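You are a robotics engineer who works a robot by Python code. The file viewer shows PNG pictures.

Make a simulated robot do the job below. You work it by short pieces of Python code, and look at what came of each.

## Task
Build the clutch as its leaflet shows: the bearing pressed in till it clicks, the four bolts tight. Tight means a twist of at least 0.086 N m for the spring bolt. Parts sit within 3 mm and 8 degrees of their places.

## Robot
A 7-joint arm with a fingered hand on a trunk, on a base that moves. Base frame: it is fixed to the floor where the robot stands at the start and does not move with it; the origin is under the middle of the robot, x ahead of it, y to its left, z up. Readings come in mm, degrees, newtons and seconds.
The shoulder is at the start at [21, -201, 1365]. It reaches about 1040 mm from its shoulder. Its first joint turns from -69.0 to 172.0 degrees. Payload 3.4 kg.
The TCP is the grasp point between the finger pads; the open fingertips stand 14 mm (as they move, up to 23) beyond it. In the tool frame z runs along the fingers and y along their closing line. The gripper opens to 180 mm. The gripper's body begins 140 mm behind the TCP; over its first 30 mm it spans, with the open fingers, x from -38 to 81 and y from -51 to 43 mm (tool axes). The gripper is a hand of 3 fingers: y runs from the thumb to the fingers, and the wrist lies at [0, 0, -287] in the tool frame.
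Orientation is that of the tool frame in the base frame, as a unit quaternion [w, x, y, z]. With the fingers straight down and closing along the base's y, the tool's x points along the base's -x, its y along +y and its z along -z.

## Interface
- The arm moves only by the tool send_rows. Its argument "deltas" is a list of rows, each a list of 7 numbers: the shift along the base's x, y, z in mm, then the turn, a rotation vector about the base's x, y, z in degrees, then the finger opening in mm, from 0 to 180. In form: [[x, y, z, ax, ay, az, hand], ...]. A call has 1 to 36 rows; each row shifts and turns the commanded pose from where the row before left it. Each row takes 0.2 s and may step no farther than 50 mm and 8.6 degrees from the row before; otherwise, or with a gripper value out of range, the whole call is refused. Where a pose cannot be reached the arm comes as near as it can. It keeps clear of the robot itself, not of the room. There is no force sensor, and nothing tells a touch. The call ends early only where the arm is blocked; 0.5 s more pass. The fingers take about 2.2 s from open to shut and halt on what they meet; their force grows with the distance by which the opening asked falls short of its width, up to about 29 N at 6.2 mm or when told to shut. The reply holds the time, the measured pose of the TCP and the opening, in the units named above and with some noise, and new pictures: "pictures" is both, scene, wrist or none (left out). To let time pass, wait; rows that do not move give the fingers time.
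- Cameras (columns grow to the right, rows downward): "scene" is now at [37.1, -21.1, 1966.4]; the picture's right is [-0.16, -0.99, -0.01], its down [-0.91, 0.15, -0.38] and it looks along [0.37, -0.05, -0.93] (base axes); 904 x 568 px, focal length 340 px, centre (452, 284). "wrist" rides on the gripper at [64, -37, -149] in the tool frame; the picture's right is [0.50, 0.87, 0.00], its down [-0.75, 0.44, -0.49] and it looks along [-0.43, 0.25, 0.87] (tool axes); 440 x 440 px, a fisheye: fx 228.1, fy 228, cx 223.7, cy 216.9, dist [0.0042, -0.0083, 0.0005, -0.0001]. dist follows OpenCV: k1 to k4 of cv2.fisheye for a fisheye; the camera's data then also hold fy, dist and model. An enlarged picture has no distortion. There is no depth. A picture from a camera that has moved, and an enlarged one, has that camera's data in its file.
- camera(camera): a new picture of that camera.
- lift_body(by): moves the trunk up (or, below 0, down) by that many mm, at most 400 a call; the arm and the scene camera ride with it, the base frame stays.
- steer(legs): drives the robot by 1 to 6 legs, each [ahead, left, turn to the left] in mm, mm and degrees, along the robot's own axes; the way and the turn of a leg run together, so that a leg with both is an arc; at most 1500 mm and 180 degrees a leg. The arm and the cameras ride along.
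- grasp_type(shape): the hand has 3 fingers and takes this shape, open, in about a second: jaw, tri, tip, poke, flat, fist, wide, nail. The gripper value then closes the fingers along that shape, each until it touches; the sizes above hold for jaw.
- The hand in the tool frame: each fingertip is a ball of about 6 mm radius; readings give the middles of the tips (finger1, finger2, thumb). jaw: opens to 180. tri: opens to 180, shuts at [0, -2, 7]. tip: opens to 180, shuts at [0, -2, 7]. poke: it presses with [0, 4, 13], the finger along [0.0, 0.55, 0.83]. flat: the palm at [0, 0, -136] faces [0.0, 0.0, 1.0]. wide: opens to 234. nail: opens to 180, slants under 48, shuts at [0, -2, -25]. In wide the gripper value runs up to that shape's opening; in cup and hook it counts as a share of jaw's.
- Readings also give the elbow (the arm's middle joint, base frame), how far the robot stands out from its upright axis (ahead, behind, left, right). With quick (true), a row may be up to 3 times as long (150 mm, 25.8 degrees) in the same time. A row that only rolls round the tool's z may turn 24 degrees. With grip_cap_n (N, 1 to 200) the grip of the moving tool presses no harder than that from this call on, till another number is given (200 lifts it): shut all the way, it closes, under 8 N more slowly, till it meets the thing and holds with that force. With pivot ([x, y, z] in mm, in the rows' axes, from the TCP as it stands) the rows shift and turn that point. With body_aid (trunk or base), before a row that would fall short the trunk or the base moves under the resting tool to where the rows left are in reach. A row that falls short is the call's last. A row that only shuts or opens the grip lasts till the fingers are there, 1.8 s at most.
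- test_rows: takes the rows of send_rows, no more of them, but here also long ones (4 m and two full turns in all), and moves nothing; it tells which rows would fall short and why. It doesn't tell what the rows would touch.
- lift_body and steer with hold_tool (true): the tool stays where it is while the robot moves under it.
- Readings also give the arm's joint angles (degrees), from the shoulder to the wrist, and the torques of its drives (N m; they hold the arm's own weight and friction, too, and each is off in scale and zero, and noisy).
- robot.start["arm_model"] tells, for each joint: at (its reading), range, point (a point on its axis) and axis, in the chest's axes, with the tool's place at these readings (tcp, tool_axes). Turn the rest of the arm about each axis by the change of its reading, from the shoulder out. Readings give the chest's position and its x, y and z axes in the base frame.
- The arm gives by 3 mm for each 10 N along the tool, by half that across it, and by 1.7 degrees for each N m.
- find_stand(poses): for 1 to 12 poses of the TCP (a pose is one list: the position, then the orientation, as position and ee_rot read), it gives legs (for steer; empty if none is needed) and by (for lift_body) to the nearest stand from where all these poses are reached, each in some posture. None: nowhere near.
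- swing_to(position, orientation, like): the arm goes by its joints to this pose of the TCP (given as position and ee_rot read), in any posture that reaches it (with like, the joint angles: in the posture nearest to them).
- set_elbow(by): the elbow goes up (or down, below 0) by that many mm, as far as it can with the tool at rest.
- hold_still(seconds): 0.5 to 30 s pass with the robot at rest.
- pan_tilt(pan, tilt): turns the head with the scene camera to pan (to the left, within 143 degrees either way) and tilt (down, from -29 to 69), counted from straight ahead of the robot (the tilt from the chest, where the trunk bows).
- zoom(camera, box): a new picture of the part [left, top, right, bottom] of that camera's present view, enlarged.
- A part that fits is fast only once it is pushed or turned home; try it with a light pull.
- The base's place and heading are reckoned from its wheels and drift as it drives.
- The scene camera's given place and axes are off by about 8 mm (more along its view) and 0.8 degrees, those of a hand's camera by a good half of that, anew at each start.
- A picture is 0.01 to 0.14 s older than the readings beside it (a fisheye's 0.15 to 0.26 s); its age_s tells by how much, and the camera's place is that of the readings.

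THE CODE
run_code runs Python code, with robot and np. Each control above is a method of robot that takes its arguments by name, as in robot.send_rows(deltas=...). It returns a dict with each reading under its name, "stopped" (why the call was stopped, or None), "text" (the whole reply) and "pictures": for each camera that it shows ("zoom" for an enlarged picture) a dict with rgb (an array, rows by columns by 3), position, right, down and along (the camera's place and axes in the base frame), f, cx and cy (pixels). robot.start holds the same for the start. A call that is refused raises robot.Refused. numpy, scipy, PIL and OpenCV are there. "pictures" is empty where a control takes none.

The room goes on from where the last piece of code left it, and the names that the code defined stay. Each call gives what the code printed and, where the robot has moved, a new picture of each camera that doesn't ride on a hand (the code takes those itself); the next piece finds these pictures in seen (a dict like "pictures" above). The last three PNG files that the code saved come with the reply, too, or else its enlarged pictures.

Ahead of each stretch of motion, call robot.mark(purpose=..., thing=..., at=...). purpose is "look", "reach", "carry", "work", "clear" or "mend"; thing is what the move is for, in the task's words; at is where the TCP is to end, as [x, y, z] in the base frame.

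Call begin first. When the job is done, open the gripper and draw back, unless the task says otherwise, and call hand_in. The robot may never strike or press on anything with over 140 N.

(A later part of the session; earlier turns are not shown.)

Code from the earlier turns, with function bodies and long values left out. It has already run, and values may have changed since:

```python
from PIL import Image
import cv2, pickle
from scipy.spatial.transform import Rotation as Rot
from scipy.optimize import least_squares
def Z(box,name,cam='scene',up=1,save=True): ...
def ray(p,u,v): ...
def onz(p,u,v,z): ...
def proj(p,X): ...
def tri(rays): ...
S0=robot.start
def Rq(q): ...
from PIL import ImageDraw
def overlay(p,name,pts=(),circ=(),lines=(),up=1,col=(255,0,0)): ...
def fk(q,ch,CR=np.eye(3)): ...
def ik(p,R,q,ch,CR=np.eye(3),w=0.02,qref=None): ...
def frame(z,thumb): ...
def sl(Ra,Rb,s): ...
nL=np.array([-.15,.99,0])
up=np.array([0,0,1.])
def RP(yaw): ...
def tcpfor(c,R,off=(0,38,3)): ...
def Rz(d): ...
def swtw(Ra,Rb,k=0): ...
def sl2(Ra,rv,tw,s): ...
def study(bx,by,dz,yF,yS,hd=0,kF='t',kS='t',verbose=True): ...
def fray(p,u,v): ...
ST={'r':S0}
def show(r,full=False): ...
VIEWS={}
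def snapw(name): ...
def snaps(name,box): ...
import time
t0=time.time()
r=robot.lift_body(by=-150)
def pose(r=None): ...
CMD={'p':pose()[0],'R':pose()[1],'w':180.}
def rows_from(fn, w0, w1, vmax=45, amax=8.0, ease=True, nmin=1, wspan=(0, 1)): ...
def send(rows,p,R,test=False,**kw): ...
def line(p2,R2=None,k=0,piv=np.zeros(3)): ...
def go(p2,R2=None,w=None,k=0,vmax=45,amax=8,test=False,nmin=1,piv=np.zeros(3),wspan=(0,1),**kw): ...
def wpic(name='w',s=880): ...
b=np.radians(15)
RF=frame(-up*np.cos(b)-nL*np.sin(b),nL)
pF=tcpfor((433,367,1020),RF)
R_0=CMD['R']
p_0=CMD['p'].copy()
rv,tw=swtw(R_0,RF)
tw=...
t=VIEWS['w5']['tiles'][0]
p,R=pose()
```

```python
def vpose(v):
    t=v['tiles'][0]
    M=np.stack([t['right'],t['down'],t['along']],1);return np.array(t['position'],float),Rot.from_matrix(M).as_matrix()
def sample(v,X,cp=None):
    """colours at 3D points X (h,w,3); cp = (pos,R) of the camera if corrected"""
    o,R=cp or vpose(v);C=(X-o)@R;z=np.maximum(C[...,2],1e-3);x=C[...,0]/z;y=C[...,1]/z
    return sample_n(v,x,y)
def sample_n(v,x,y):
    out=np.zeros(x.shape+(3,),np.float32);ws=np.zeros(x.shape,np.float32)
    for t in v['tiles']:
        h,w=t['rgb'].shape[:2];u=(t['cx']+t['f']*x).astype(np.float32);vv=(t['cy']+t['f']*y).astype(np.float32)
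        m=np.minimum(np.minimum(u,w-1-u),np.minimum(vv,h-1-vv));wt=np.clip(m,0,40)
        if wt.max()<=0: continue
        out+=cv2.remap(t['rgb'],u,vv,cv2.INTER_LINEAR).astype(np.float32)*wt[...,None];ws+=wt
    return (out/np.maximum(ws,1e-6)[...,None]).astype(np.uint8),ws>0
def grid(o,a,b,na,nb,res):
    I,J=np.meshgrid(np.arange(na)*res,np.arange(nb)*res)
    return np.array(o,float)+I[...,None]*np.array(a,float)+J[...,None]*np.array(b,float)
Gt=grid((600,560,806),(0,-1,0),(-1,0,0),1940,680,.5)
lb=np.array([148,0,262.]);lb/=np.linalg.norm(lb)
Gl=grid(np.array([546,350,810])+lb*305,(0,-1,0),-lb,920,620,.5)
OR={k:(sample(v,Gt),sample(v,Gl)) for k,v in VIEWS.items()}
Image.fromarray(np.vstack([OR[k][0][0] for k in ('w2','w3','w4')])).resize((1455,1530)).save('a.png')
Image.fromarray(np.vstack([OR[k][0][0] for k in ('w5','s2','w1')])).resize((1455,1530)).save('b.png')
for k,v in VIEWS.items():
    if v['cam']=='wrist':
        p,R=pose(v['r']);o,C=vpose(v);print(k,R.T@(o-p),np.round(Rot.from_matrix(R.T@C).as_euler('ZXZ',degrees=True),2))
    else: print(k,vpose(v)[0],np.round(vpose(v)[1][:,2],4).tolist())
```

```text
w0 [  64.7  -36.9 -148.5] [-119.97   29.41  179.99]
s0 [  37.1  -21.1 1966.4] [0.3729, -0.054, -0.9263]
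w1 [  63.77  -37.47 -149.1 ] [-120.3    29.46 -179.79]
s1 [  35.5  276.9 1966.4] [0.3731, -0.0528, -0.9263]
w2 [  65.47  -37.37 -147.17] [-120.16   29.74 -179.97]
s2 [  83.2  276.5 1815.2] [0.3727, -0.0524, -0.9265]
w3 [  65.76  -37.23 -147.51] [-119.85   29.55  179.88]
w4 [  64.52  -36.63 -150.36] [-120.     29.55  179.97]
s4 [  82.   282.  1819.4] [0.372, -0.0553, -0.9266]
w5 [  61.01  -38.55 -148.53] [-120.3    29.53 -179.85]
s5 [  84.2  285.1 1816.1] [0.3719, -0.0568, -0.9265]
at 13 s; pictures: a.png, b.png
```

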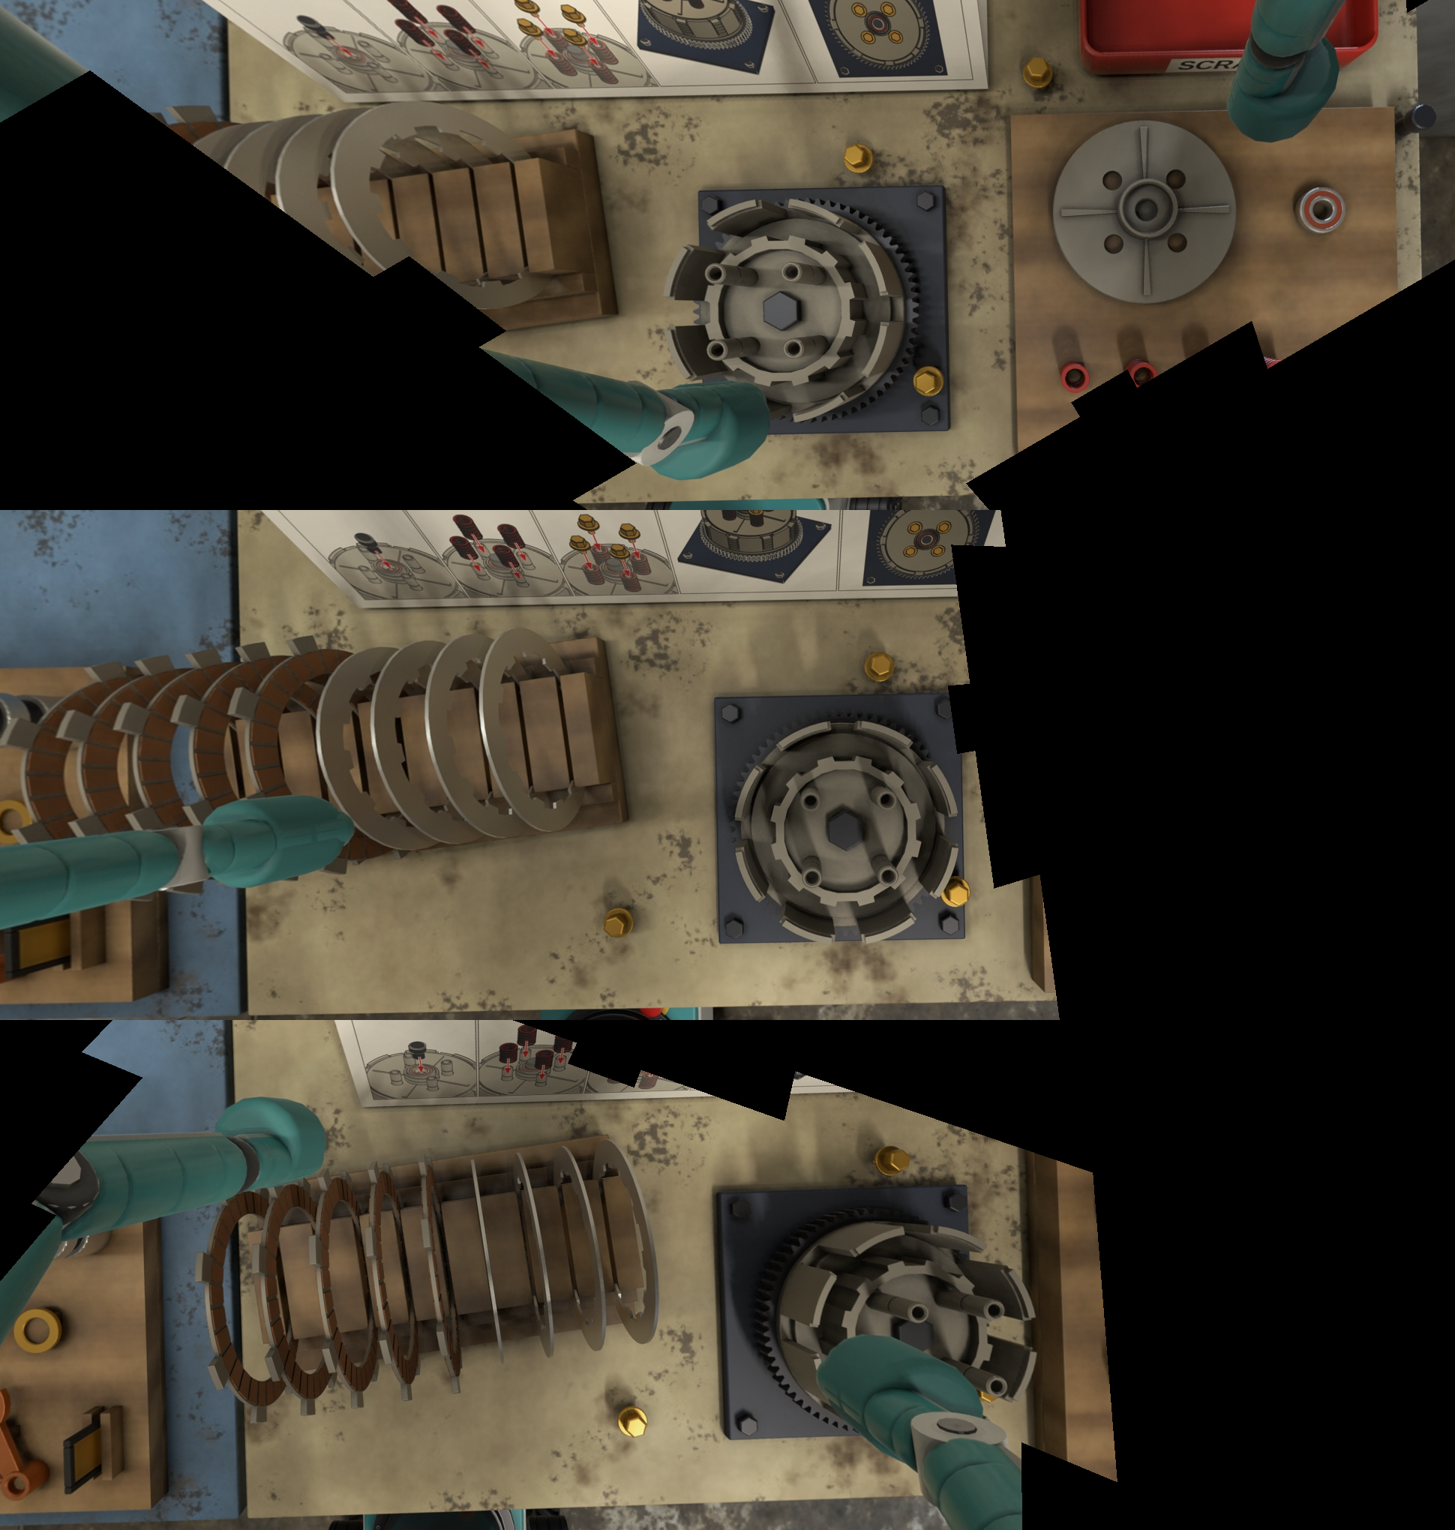

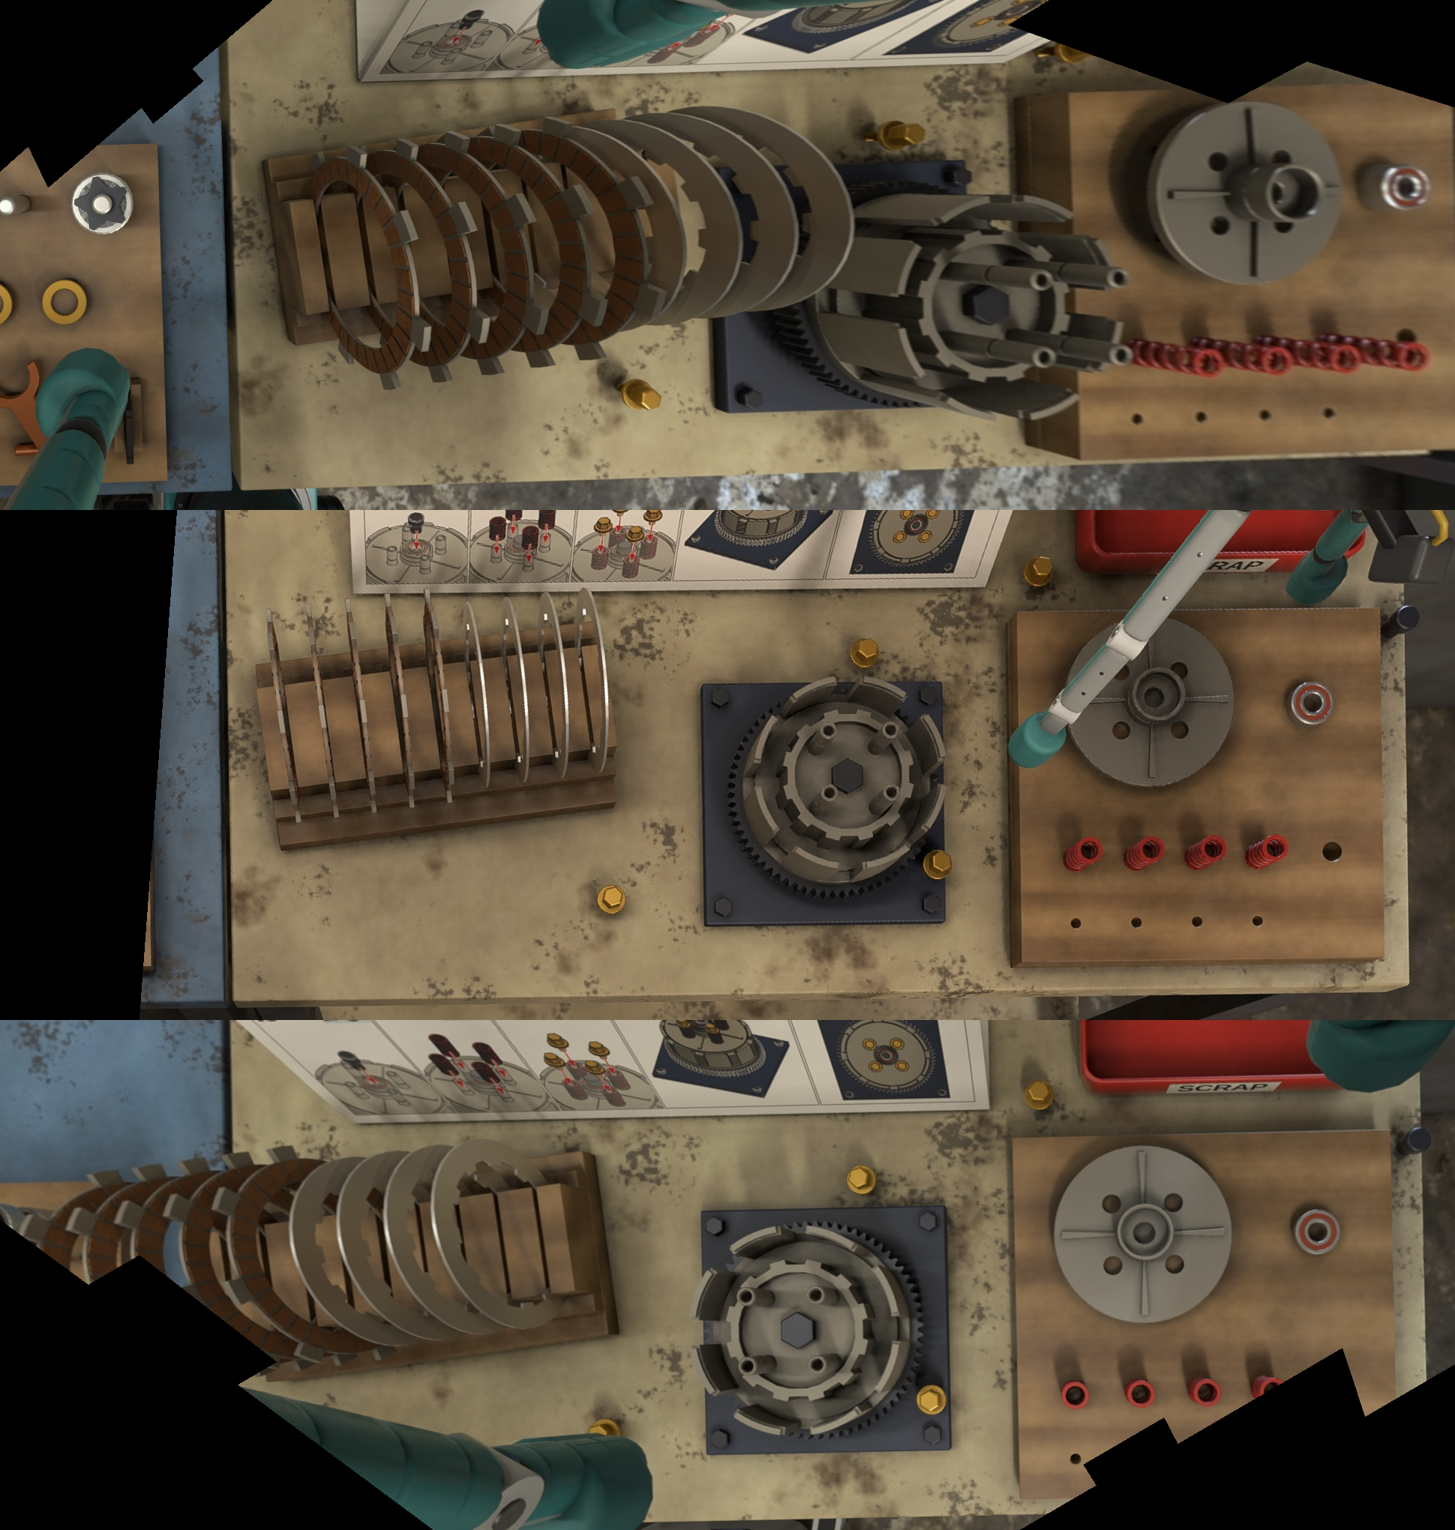

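```python
from scipy.sparse import lil_matrix
def hp(im):
    g=cv2.cvtColor(im,cv2.COLOR_RGB2GRAY).astype(np.float32);g=np.log(g+10)
    return cv2.GaussianBlur(g,(0,0),1.0)-cv2.GaussianBlur(g,(0,0),6)
def ncc(A,B,x,y,h,s):
    if min(x,y)<h+s or x+h+s>=A.shape[1] or y+h+s>=A.shape[0]: return None
    M=cv2.matchTemplate(B[y-h-s:y+h+s+1,x-h-s:x+h+s+1],A[y-h:y+h+1,x-h:x+h+1],cv2.TM_CCOEFF_NORMED)
    j,i=np.unravel_index(M.argmax(),M.shape)
    if not(0<i<2*s and 0<j<2*s): return None
    dx=.5*(M[j,i-1]-M[j,i+1])/(M[j,i-1]-2*M[j,i]+M[j,i+1]);dy=.5*(M[j-1,i]-M[j+1,i])/(M[j-1,i]-2*M[j,i]+M[j+1,i])
    return x+i-s+dx,y+j-s+dy,M[j,i]
def gpt(G,x,y): return G[0,0]+(G[0,1]-G[0,0])*x+(G[1,0]-G[0,0])*y
def tmask(G):
    x,y=G[...,0],G[...,1];m=(x>295)&(x<535)&(y<395)&(y>-105)
    m&=~((x>312)&(x<500)&(y>-85)&(y<110));m&=~((x>365)&(y>135));m|=(y>410)&(y<445)&(x>300)&(x<580)
    return m
def tracks(poses,names,s,thr,planes):
    T=[]
    for pi,(G,mask) in enumerate(planes):
        im={};ok={}
        for k in names:
            a,m=sample(VIEWS[k],G,poses[k]);im[k]=hp(a);ok[k]=cv2.erode(m.astype(np.uint8),np.ones((45,45)))>0
        ref=['s1','w1']
        used=np.zeros(mask.shape,np.uint8)
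        for rf in ref:
            c=cv2.goodFeaturesToTrack(im[rf],150,.02,28,mask=((mask&ok[rf])&(used==0)).astype(np.uint8),blockSize=15)
            if c is None: continue
            for x,y in c[:,0].astype(int):
                obs={rf:gpt(G,x,y)}
                for k in names:
                    if k==rf or not ok[k][y,x]: continue
                    m=ncc(im[rf],im[k],x,y,18,s)
                    if m and m[2]>thr: obs[k]=gpt(G,m[0],m[1])
                if len(obs)>=4:
                    cv2.circle(used,(int(x),int(y)),25,1,-1)
                    T.append((pi,{k:(lambda C:C[:2]/C[2])((X-poses[k][0])@poses[k][1]) for k,X in obs.items()},gpt(G,x,y)))
    return T
names=list(VIEWS)
P0={k:vpose(VIEWS[k]) for k in names}
Gt=grid((620,480,806),(0,-1,0),(-1,0,0),1300,740,.5)
ml=np.zeros(Gl.shape[:2],bool);ml[50:-40,60:-60]=True
TR=tracks(P0,names,36,.7,[(Gt,tmask(Gt)),(Gl,ml)])
print(len(TR),{k:(sum(k in t[1] for t in TR if t[0]==0),sum(k in t[1] for t in TR if t[0]==1)) for k in names})
def rv(v): return Rot.from_rotvec(np.radians(v)).as_matrix()
def corr(P,d): return P[0]+P[1]@d[:3],P[1]@rv(d[3:])
def BA(TR,names,sp=.7,sa=.12,x0=None):
    n=len(names)
    def poses(x):
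        out={}
        for i,k in enumerate(names):
            o,R=corr(P0[k],x[0:6] if k[0]=='w' else x[6:12]);d=x[15+6*i:21+6*i]
            o=o+d[:3];R=rv(d[3:])@R
            if k in('w0','s0'): o=Rz(x[14])@o+[x[12],x[13],0];R=Rz(x[14])@R
            out[k]=(o,R)
        return out
    idx={k:np.array([j for j,t in enumerate(TR) if k in t[1]],int) for k in names}
    ob={k:np.array([TR[j][1][k] for j in idx[k]]).reshape(-1,2) for k in names}
    def pts(Ps,W):
        A=np.zeros((len(TR),3,3));b=np.zeros((len(TR),3))
        for k in names:
            o,R=Ps[k];d=np.c_[ob[k],np.ones(len(ob[k]))]@R.T;d/=np.linalg.norm(d,axis=1)[:,None]
            M=(np.eye(3)-d[:,:,None]*d[:,None,:])*W[k][:,None,None];A[idx[k]]+=M;b[idx[k]]+=M@o
        return np.linalg.solve(A,b[...,None])[...,0]
    W={k:np.ones(len(idx[k])) for k in names}
    def res(x,raw=False):
        Ps=poses(x);X=pts(Ps,W);out={}
        for k in names:
            o,R=Ps[k];C=(X[idx[k]]-o)@R;out[k]=(C[:,:2]/C[:,2:]-ob[k])*C[:,2:]
        if raw: return out,X,Ps
        pr=[x[0:3]/5,x[3:6]/.5,x[6:9]/10,x[9:12]/.8,x[12:14]/10,[x[14]/1]]+[x[15+6*i:21+6*i]/np.array([sp]*3+[sa]*3) for i in range(n)]
        return np.concatenate([(out[k]*np.sqrt(W[k])[:,None]).ravel()/.25 for k in names]+pr)
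    x=np.zeros(15+6*n) if x0 is None else x0
    for c in (4,2,.8,.4,.3):
        x=least_squares(res,x,max_nfev=6).x
        for _ in range(3):
            out,X,Ps=res(x,True)
            for k in names: W[k]=1/(1+(np.linalg.norm(out[k],axis=1)/c)**2)**2+1e-6
    print('wrist',x[:6],'scene',x[6:12],'base',x[12:15])
    for i,k in enumerate(names): print(k,len(out[k]),'med',np.round(np.median(np.linalg.norm(out[k],axis=1)),2),x[15+6*i:21+6*i])
    return x,X,Ps
xB,XB,PS=BA(TR,names)
for pi in (0,1):
    Q=XB[[t[0]==pi for t in TR]]
    s=least_squares(lambda a:(Q[:,0]-430)*a[0]+Q[:,1]*a[1]+a[2]-Q[:,2],[0,0,806],loss='cauchy',f_scale=.5);print(np.round(s.x,4).tolist(),np.median(abs(s.fun)))
```

```text
301 {'w0': (26, 182), 's0': (83, 208), 'w1': (54, 209), 's1': (92, 209), 'w2': (44, 184), 's2': (91, 188), 'w3': (56, 105), 'w4': (45, 11), 's4': (90, 108), 'w5': (58, 30), 's5': (58, 86)}
wrist [-4.39  4.3   5.22 -0.05  0.04  0.16] scene [-4.74  0.88 -2.61 -0.15  0.47 -0.56] base [0.21 0.8  0.11]
w0 208 med 0.07 [-0.38  0.37  0.66  0.01 -0.02  0.09]
s0 291 med 0.04 [ 0.38 -0.37  0.   -0.01 -0.   -0.08]
w1 263 med 0.07 [-0.66 -0.49 -0.85  0.11 -0.02  0.17]
s1 301 med 0.03 [-0.09 -0.21  0.2  -0.   -0.    0.02]
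w2 228 med 0.06 [ 0.39  0.39  0.71 -0.07  0.12  0.16]
s2 279 med 0.03 [-0.1   0.18 -0.07  0.    0.    0.02]
w3 161 med 0.07 [ 1.67 -0.04  0.14  0.05  0.05  0.3 ]
w4 56 med 0.11 [-1.47 -0.45 -0.9  -0.02 -0.11 -0.4 ]
s4 198 med 0.03 [-0.14  0.34 -0.11 -0.    0.    0.02]
w5 88 med 0.08 [ 0.46  0.2   0.23  0.07  0.01 -0.33]
s5 144 med 0.04 [-0.06  0.07 -0.01  0.01  0.    0.02]
[-0.0013, 0.0004, 805.4633] 0.09129615970266514
[1.7295, 0.038, 615.1258] 0.12808438867193672
at 13 s; pictures: none, as the robot has not moved
```

```python
for k in names:
    if k[0]=='w':
        p,R=pose(VIEWS[k]['r']);o,C=PS[k];print(k,R.T@(o-p),np.round(Rot.from_matrix(R.T@C).as_euler('ZXZ',degrees=True),2))
def virt(v,P,X,fov_mm,n=440,upv=None):
    """virtual pinhole picture of view v (camera pose P) centred on point X"""
    o,R=P;a=np.array(X,float)-o;D=np.linalg.norm(a);a/=D
    dn=R[:,1] if upv is None else -np.array(upv,float)
    rt=np.cross(dn,a);rt/=np.linalg.norm(rt);dn=np.cross(a,rt);f=n*D/fov_mm
    U,V=np.meshgrid(np.arange(n)-(n-1)/2,np.arange(n)-(n-1)/2)
    d=a+U[...,None]/f*rt+V[...,None]/f*dn
    im,_=sample(v,o+d*D,P)
    return dict(rgb=im,position=o,right=rt,down=dn,along=a,f=f,cx=(n-1)/2,cy=(n-1)/2)
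def sheet(ims,name,nc=3):
    w,h=ims[0].size;nr=(len(ims)+nc-1)//nc;W=Image.new('RGB',(w*nc,h*nr))
    for i,im in enumerate(ims): W.paste(im,(w*(i%nc),h*(i//nc)))
    W.save(name+'.png')
def tipsw(r): p,R=pose(r);return p+np.array(r['fingertips'])@R.T
ims=[]
for k in ('w2','w5','s5'):
    T=tipsw(VIEWS[k]['r'])
    for X in T: ims.append(overlay(virt(VIEWS[k],PS[k],X,60),None,circ=[(X,6)]))
sheet(ims,'a')
for i in range(3):
    c=robot.camera(camera='wrist')['pictures']['wrist'];print(c['position'],c['along'],c['age_s'])
```

```text
w0 [  56.38  -35.61 -146.73] [-120.26   29.49 -179.78]
w1 [  56.77  -38.59 -145.81] [-120.69   29.59 -179.39]
w2 [  57.41  -37.6  -145.48] [-120.41   29.65 -179.74]
w3 [  57.51  -39.45 -145.21] [-120.27   29.66 -179.85]
w4 [  56.17  -35.92 -147.01] [-119.68   29.55 -179.78]
w5 [  53.83  -39.23 -146.36] [-119.87   29.61 -179.83]
[ 474.2  488.5 1147.9] [-0.35 -0.52 -0.78] 0.239
[ 474.2  488.5 1147.9] [-0.35 -0.52 -0.78] 0.239
[ 474.2  488.5 1147.9] [-0.35 -0.52 -0.78] 0.239
at 13 s; pictures: a.png
```

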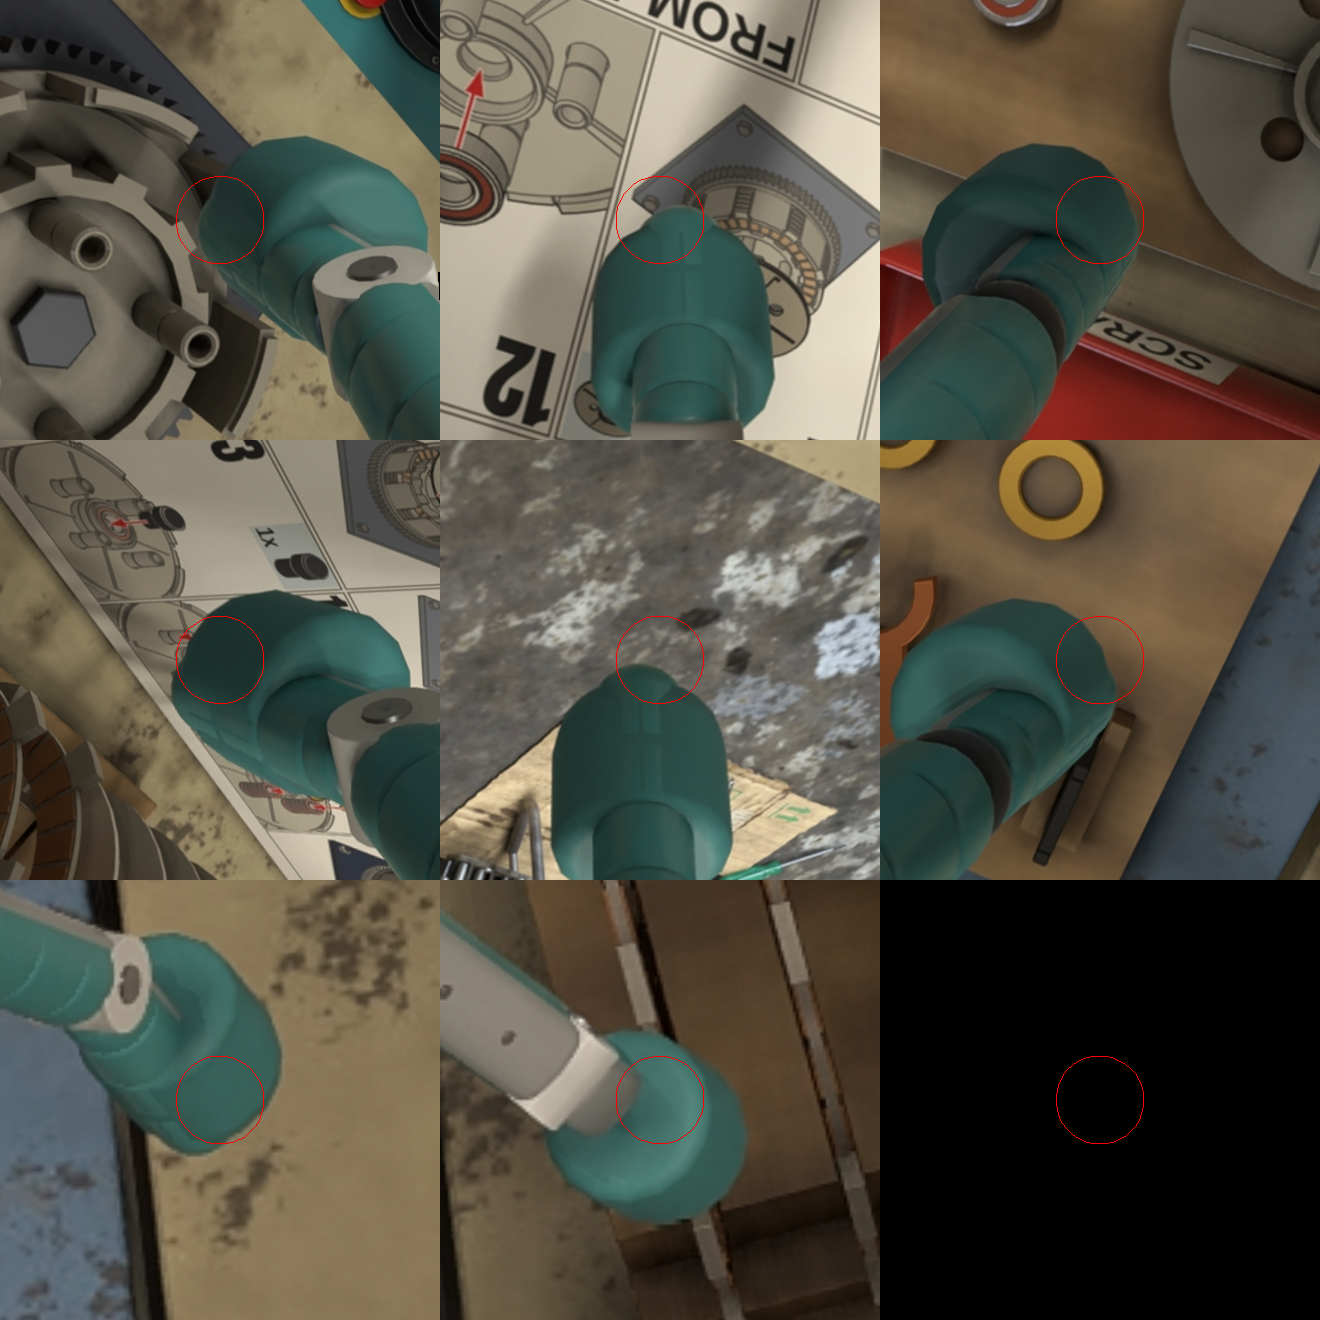

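```python
from scipy.spatial import ConvexHull
from scipy.ndimage import map_coordinates
FA=np.radians([30,150,270])
def bulb(i,r,g):
    rb,e,z0,z1,c,tl=g;u=np.array([np.cos(FA[i]),np.sin(FA[i]),0]);v=np.array([-u[1],u[0],0]);zz=np.array([0,0,1.])
    tl=np.radians(tl);u2=u*np.cos(tl)-zz*np.sin(tl);z2=zz*np.cos(tl)+u*np.sin(tl)
    t=np.linspace(0,2*np.pi,49)[:-1];ring=np.outer(np.cos(t),u2)+np.outer(np.sin(t),v);c0=u*r+zz*7;P=[]
    for a in np.linspace(0,np.pi/2,5):
        for zc,sg in((z0+c,-1),(z1-c,1)): P.append(c0+u2*e+z2*(zc+sg*c*np.sin(a))+ring*(rb-c+c*np.cos(a)))
    return np.vstack(P)
def ballpts(i,r,rad=6.):
    u=np.array([np.cos(FA[i]),np.sin(FA[i]),0]);k=np.arange(400)+.5;ph=np.arccos(1-k/200);th=np.pi*(1+5**.5)*k
    return u*r+[0,0,7]+rad*np.c_[np.cos(th)*np.sin(ph),np.sin(th)*np.sin(ph),np.cos(ph)]
MN=(np.array([64.09,-37,-148.8]),Rot.from_euler('ZXZ',[-120,29.5,180],degrees=True).as_matrix())
def toolpose(P,M): R=P[1]@M[1].T;return P[0]-R@M[0],R
WID={'0':180,'1':180,'2':180,'3':170,'4':165,'5':160}
def teal(im):
    f=im.astype(np.float32)+3;return cv2.GaussianBlur(((f[...,1]+f[...,2])/2-f[...,0])/(f.sum(-1)/3),(0,0),.8)
M0=corr(MN,xB[:6]);items=[]
for k in names:
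    p,R=toolpose(PS['w'+k[1]],M0);r=WID[k[1]]/2+6.2
    for i in range(3):
        X=p+R@bulb(i,r,[12,6,-20,1,2,0]).mean(0);vp=virt(VIEWS[k],PS[k],X,55,330)
        if (vp['rgb'].sum(-1)==0).mean()<.1: items.append((k,i,r,vp,teal(vp['rgb'])))
def model(x,it):
    k,i,r,vp,_=it;p,R=toolpose(PS['w'+k[1]],corr(MN,x[:6]))
    return proj(vp,p+bulb(i,r,x[6:12])@R.T),proj(vp,p+ballpts(i,r)@R.T)
def edges(x,it,s):
    A,B=model(x,it);Q=np.vstack([A,B]);out=[];T=it[4]
    for a in np.linspace(0,2*np.pi,61)[:-1]:
        n=np.array([np.cos(a),np.sin(a)]);j=(Q@n).argmax();d=np.arange(-s,s+1.);L=Q[j]+d[:,None]*n
        pr=map_coordinates(T,[L[:,1],L[:,0]],order=1);gr=-np.gradient(pr);m=gr.argmax()
        if 3<m<len(d)-5 and pr[m+4]<.08 and pr[m-3]>.25 and gr[m]>.05: out.append((n,L[m]))
    return out
xf=np.r_[xB[:6],12.3,6,-20,1,2.5,0]
for s in (35,20,12,8):
    E=[edges(xf,it,s) for it in items]
    def res(x):
        o=[]
        for it,e in zip(items,E):
            if not e: continue
            Q=np.vstack(model(x,it));N=np.array([a for a,b in e]);L=np.array([b for a,b in e]);o.append(((Q@N.T).max(0)-(N*L).sum(1))/6)
        return np.concatenate(o+[(x[:3]-xB[:3])*.05,(x[3:6]-xB[3:6])*.3,[(x[10]-2.5)*.3]])
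    so=least_squares(res,xf,loss='cauchy',f_scale=.3);xf=so.x;print(xf,len(so.fun),np.median(abs(so.fun)))
M1=corr(MN,xf[:6]);print(M1[0],Rot.from_matrix(M1[1]).as_euler('ZXZ',degrees=True))
ims=[]
for it in items:
    if it[0] in('w2','w5','s2','s5','s4'):
        im=Image.fromarray(it[3]['rgb']);d=ImageDraw.Draw(im)
        for Q in model(xf,it): h=ConvexHull(Q).vertices;d.line([tuple(Q[j]) for j in list(h)+[h[0]]],fill=(255,0,0))
        ims.append(im)
sheet(ims,'a',5)
for k in names:
    if k[0]=='w':
        p,R=toolpose(PS[k],M1);pr,Rr=pose(VIEWS[k]['r']);pc,Rc=toolpose(P0[k],MN)
        print(k,p,'-read',p-pr,np.degrees(Rot.from_matrix(R@Rr.T).as_rotvec()),'-cam',p-pc,np.degrees(Rot.from_matrix(R@Rc.T).as_rotvec()))
```

```text
[ -3.26   0.82  10.36   0.07  -0.47   0.14  10.92   5.58 -25.61   9.02  11.76   3.83] 1186 0.42351752861173253
[ -2.57   0.79   9.54   0.06  -0.68   0.08  11.51   5.8  -24.41   4.98   7.88   5.29] 1072 0.2766711895392677
[ -2.45   0.76   9.56   0.04  -0.7    0.07  11.6    5.83 -25.04   5.38   8.57   6.17] 957 0.22276031721812709
[ -2.74   0.71   9.63   0.02  -0.61   0.09  11.61   5.64 -25.15   5.22   8.65   5.42] 754 0.16552459001949887
[  58.08  -36.69 -140.77] [-118.77   29.48  179.02]
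w0 [ 458.19 -397.2  1162.4 ] -read [0.69 2.8  6.  ] [0.51 0.29 0.45] -cam [1.49 2.84 6.42] [0.56 0.21 0.47]
w1 [ 457.82  -99.85 1161.92] -read [0.22 0.45 5.22] [0.73 0.3  0.54] -cam [0.2  0.61 4.97] [0.66 0.21 0.43]
w2 [ 458.32  -99.24 1012.86] -read [-0.08  1.16  4.96] [0.62 0.16 0.56] -cam [0.88 1.04 6.29] [0.48 0.35 0.42]
w3 [ 433.67   83.27 1015.42] -read [0.67 0.07 4.72] [0.1  0.62 0.47] -cam [0.88 1.64 5.81] [0.04 0.68 0.51]
w4 [ 423.51  245.58 1022.13] -read [-2.59  0.98  6.23] [-0.52  0.26 -0.19] -cam [-2.41  1.2   4.55] [-0.55  0.22 -0.21]
w5 [ 420.8   406.83 1019.62] -read [-4.1   1.93  5.32] [-0.53 -0.21  0.15] -cam [-1.03  1.32  5.84] [-0.45 -0.23 -0.02]
at 13 s; pictures: a.png
```

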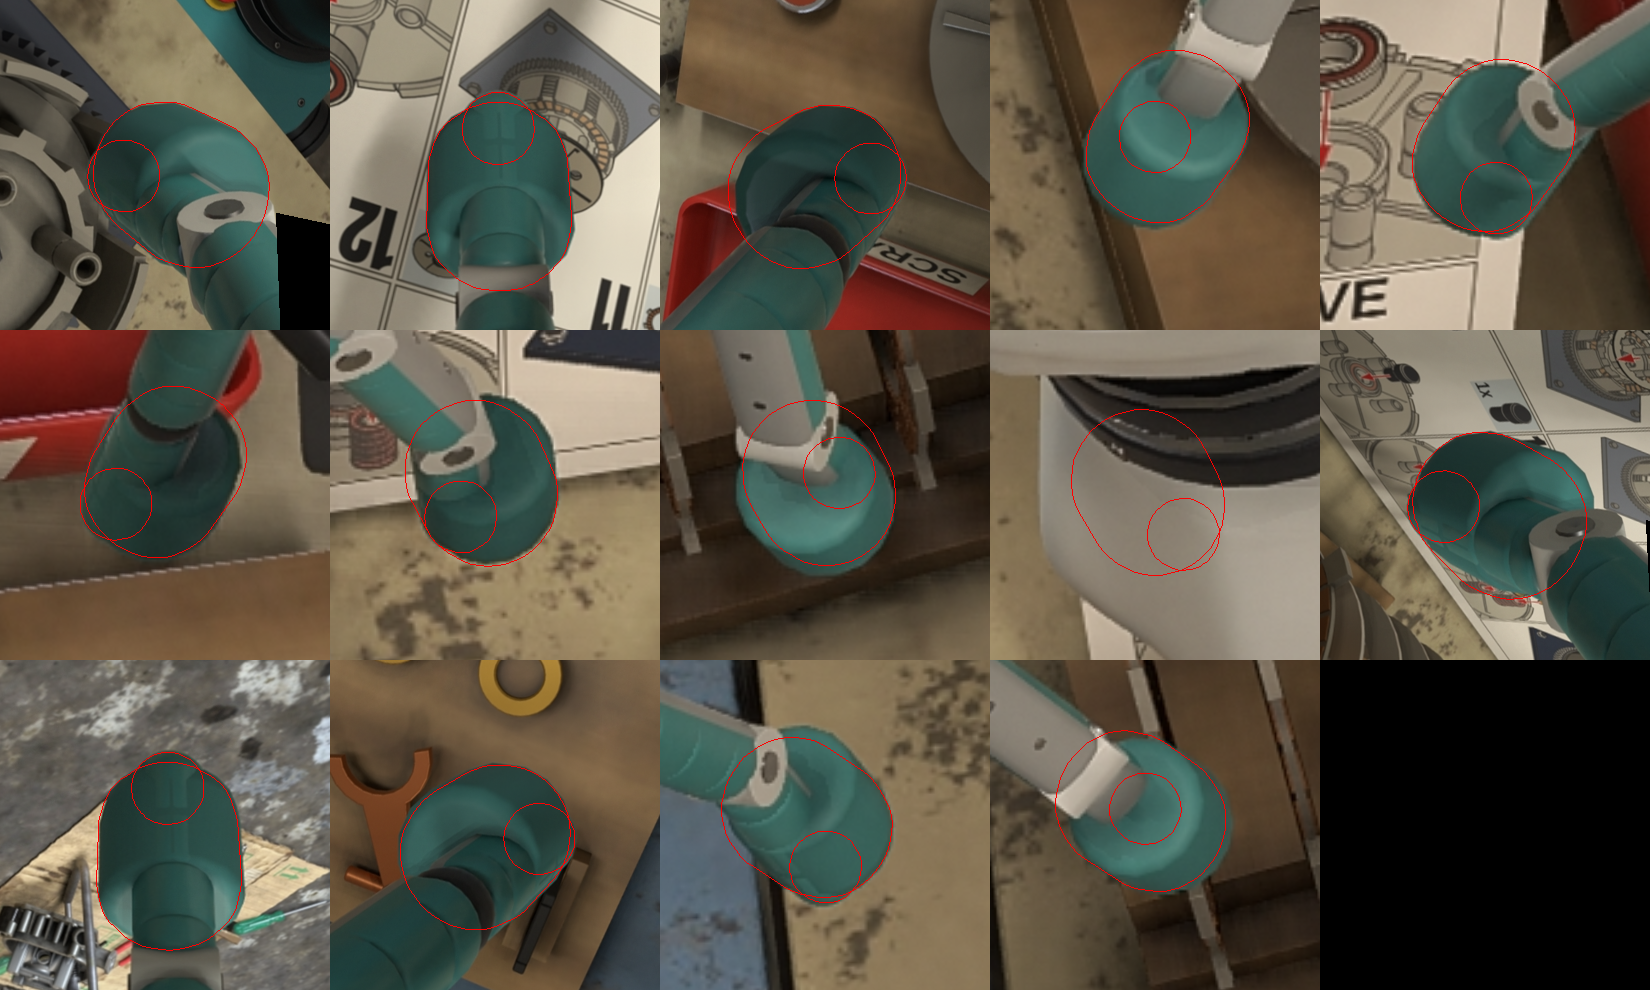

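```python
def bulb(i,r,g):
    rb,e,z0,z1,c1,tl=g[:6];c0=g[6] if len(g)>6 else 3
    u=np.array([np.cos(FA[i]),np.sin(FA[i]),0]);v=np.array([-u[1],u[0],0]);zz=np.array([0,0,1.])
    tl=np.radians(tl);u2=u*np.cos(tl)-zz*np.sin(tl);z2=zz*np.cos(tl)+u*np.sin(tl)
    t=np.linspace(0,2*np.pi,49)[:-1];ring=np.outer(np.cos(t),u2)+np.outer(np.sin(t),v);o=u*r+zz*7;P=[]
    for a in np.linspace(0,np.pi/2,5):
        for zc,sg,c in((z0+c0,-1,c0),(z1-c1,1,c1)): P.append(o+u2*e+z2*(zc+sg*c*np.sin(a))+ring*(rb-c+c*np.cos(a)))
    return np.vstack(P)
def model(x,it):
    k,i,r,vp,_=it;p,R=toolpose(PS['w'+k[1]],corr(MN,x[:6]));r=r+x[13]
    return proj(vp,p+bulb(i,r,x[6:13])@R.T),proj(vp,p+ballpts(i,r,6.3)@R.T)
for start in (0,1):
  xf=np.r_[-3.5,2.5,8,xB[3:6],12,5.7,-21,1,3,2,3,0] if start==0 else np.r_[-3.5,2.5,8,xB[3:6],12,5.7,-19,-1,2,-2,2,0]
  for s in (20,14,10,8,8):
    E=[edges(xf,it,s) for it in items]
    def res(x):
        o=[]
        for it,e in zip(items,E):
            if not e: continue
            Q=np.vstack(model(x,it));N=np.array([a for a,b in e]);L=np.array([b for a,b in e]);o.append(((Q@N.T).max(0)-(N*L).sum(1))/6)
        o=np.concatenate(o);o=np.sign(o)*np.sqrt(.09*np.log1p((o/.3)**2))
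        return np.r_[o,(x[:3]-xB[:3])*.05,(x[3:6]-xB[3:6])*8,(x[10]-3)*.5,(x[12]-3)*.5,x[13]*2]
    so=least_squares(res,xf);xf=so.x
  print(xf,len(so.fun),np.median(abs(so.fun)))
M1=corr(MN,xf[:6]);print(M1[0])
ims=[]
for it in items:
    if it[0] in('w2','w5','s2','s5','s4'):
        im=Image.fromarray(it[3]['rgb']);d=ImageDraw.Draw(im)
        for Q in model(xf,it): h=ConvexHull(Q).vertices;d.line([tuple(Q[j]) for j in list(h)+[h[0]]],fill=(255,0,0))
        ims.append(im)
sheet(ims,'a',5)
for k in names:
    if k[0]=='w':
        p,R=toolpose(PS[k],M1);pr,Rr=pose(VIEWS[k]['r']);pc,Rc=toolpose(P0[k],MN)
        print(k,p,'-read',p-pr,np.degrees(Rot.from_matrix(R@Rr.T).as_rotvec()),'-cam',p-pc,np.degrees(Rot.from_matrix(R@Rc.T).as_rotvec()))
```

```text
[ -4.76   0.37   9.79  -0.02   0.01   0.26  11.42   5.22 -21.14   1.53   3.44   2.1    3.59   0.15] 745 0.15373285840958148
[ -4.74   0.37   9.99  -0.02   0.01   0.26  11.39   5.2  -20.98   1.58   3.48   2.39   3.34   0.09] 735 0.15666398060400932
[  57.18  -38.48 -140.29]
w0 [ 458.07 -396.93 1162.8 ] -read [0.57 3.07 6.4 ] [-0.04  0.02  0.29] -cam [1.36 3.12 6.81] [ 0.01 -0.06  0.31]
w1 [ 457.69  -99.57 1162.32] -read [0.09 0.73 5.62] [0.18 0.03 0.39] -cam [0.07 0.89 5.37] [ 0.11 -0.06  0.27]
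w2 [ 458.2   -98.96 1013.26] -read [-0.2   1.44  5.36] [ 0.07 -0.12  0.4 ] -cam [0.76 1.32 6.68] [-0.07  0.08  0.26]
w3 [ 433.36   83.29 1015.81] -read [0.36 0.09 5.11] [ 0.15 -0.01  0.37] -cam [0.57 1.66 6.19] [0.08 0.05 0.41]
w4 [ 423.35  245.38 1022.56] -read [-2.75  0.78  6.66] [ 0.04 -0.03 -0.29] -cam [-2.57  1.01  4.98] [ 0.01 -0.07 -0.3 ]
w5 [ 420.95  406.68 1020.07] -read [-3.95  1.78  5.77] [-0.02  0.09 -0.08] -cam [-0.89  1.17  6.3 ] [ 0.06  0.07 -0.24]
at 13 s; pictures: a.png
```

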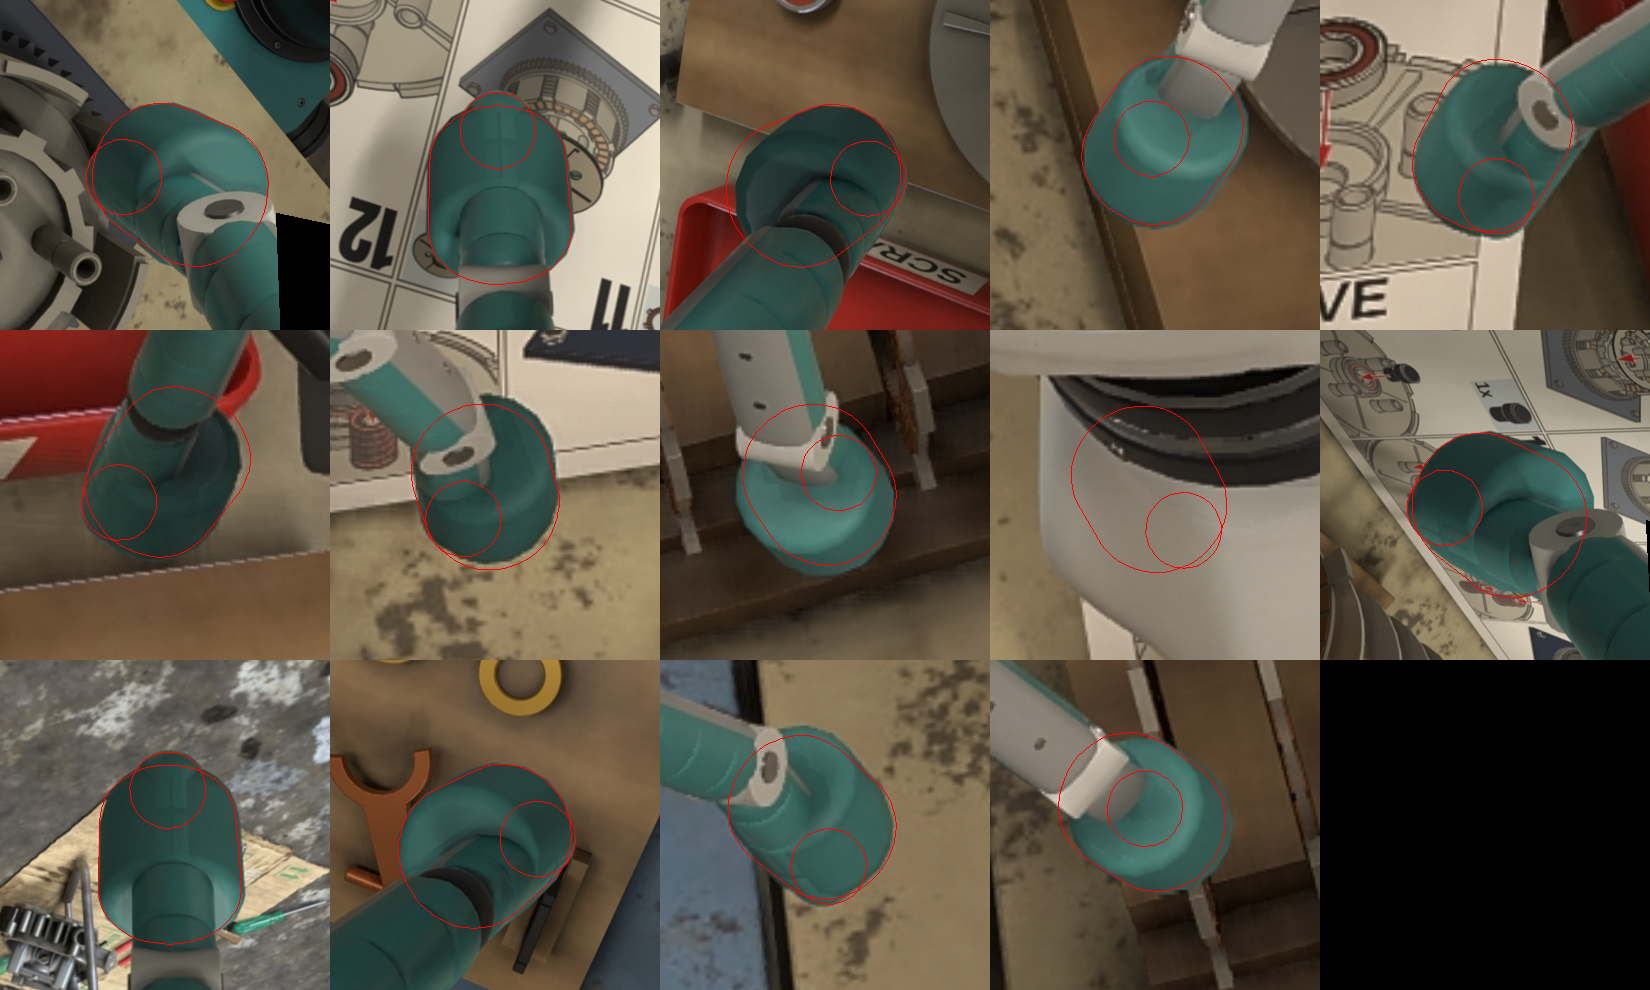

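```python
SH=np.array([0,-1.2,-6.])
PS={k:(o+SH,R) for k,(o,R) in PS.items()};XB=XB+SH;BG=xf[6:13].copy()
Q=XB[[t[0]==0 for t in TR]];ZT=np.median(Q[:,2]);print('table',ZT)
Q=XB[[t[0]==1 for t in TR]];sl_=least_squares(lambda a:(Q[:,0]-430)*a[0]+Q[:,1]*a[1]+a[2]-Q[:,2],[1.7,0,600],loss='cauchy',f_scale=.5).x
def orth(k,c,z,size,res,P=None):
    n=int(size/res);G=grid((c[0]+(n-1)*res/2,c[1]+(n-1)*res/2,z),(0,-1,0),(-1,0,0),n,n,res)
    return sample(VIEWS[k],G,P or PS[k])[0],G
def gm(im):
    g=cv2.GaussianBlur(np.log(cv2.cvtColor(im,cv2.COLOR_RGB2GRAY).astype(np.float32)+15),(0,0),1.2)
    return np.dstack([cv2.Sobel(g,-1,1,0),cv2.Sobel(g,-1,0,1)])
def sweep(c,size,zs,ks,masks,res=.25):
    out=[]
    for z in zs:
        I=[]
        for k in ks: a,G=orth(k,c,z,size,res);I.append(gm(a))
        rr=np.hypot(G[...,0]-c[0],G[...,1]-c[1]);row=[]
        for r0,r1 in masks:
            m=(rr>=r0)&(rr<r1);V=[i[m].ravel()/(np.linalg.norm(i[m])+1e-9) for i in I];S=sum(V);row.append((S@S-len(V))/(len(V)*(len(V)-1)))
        out.append(row)
    out=np.array(out)
    for j,m in enumerate(masks):
        v=out[:,j];pk=[i for i in range(1,len(v)-1) if v[i]>v[i-1] and v[i]>v[i+1]];pk.sort(key=lambda i:-v[i])
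        print(m,[(float(zs[i]),round(float(v[i]),2)) for i in pk[:4]])
sweep((400,13),170,np.arange(800,885,.5),['w1','w2','w3','s0','s2'],[(0,14),(20,34),(35,46),(47,56),(57,67),(67,76),(80,120)],.33)
```

```text
table 799.5939820867675
(0, 14) [(860.0, 0.52), (822.5, 0.05), (805.0, 0.03), (879.0, 0.02)]
(20, 34) [(862.0, 0.38), (849.5, 0.04), (846.0, 0.03), (811.0, 0.01)]
(35, 46) [(862.0, 0.56), (837.5, 0.05), (876.5, 0.05), (845.5, 0.04)]
(47, 56) [(867.5, 0.31), (841.5, 0.24), (854.5, 0.08), (852.5, 0.08)]
(57, 67) [(867.5, 0.42), (836.0, 0.15), (882.5, 0.04), (816.5, 0.03)]
(67, 76) [(831.5, 0.16), (822.5, 0.07), (817.5, 0.05), (816.5, 0.05)]
(80, 120) [(804.5, 0.3), (810.5, 0.22), (819.5, 0.13), (827.5, 0.07)]
at 13 s; pictures: none, as the robot has not moved
```

```python
sweep((400,13),100,np.arange(870,905,.5),['w1','w2','w3','s0','s2'],[(20,34)],.25)
def gridim(a,G,step=10,up=1):
    im=Image.fromarray(a);d=ImageDraw.Draw(im);res=np.linalg.norm(G[0,1]-G[0,0]);x0,y0=G[0,0,0],G[0,0,1];n=a.shape[0]
    for v in np.arange(np.ceil((x0-n*res)/step)*step,x0,step): j=(x0-v)/res;d.line([0,j,8,j],fill=(255,255,0));d.text((10,j-5),'%d'%v,fill=(255,255,0))
    for v in np.arange(np.ceil((y0-n*res)/step)*step,y0,step): i=(y0-v)/res;d.line([i,0,i,8],fill=(255,255,0));d.text((i-8,10),'%d'%v,fill=(255,255,0))
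    return im
a,G=orth('w3',(400,13),867.5,150,.15);gridim(np.clip(a*1.5,0,255).astype(np.uint8),G).save('a.png')
a,G=orth('w2',(400,13),862,150,.15);gridim(np.clip(a*1.5,0,255).astype(np.uint8),G).save('b.png')
Image.fromarray(np.clip(virt(VIEWS['w4'],PS['w4'],(400,13,850),160,1000,up)['rgb']*1.6,0,255).astype(np.uint8)).save('c.png')
```

```text
(20, 34) [(887.0, 0.3), (901.5, -0.0), (875.0, -0.01), (897.0, -0.01)]
at 13 s; pictures: a.png, b.png, c.png
```

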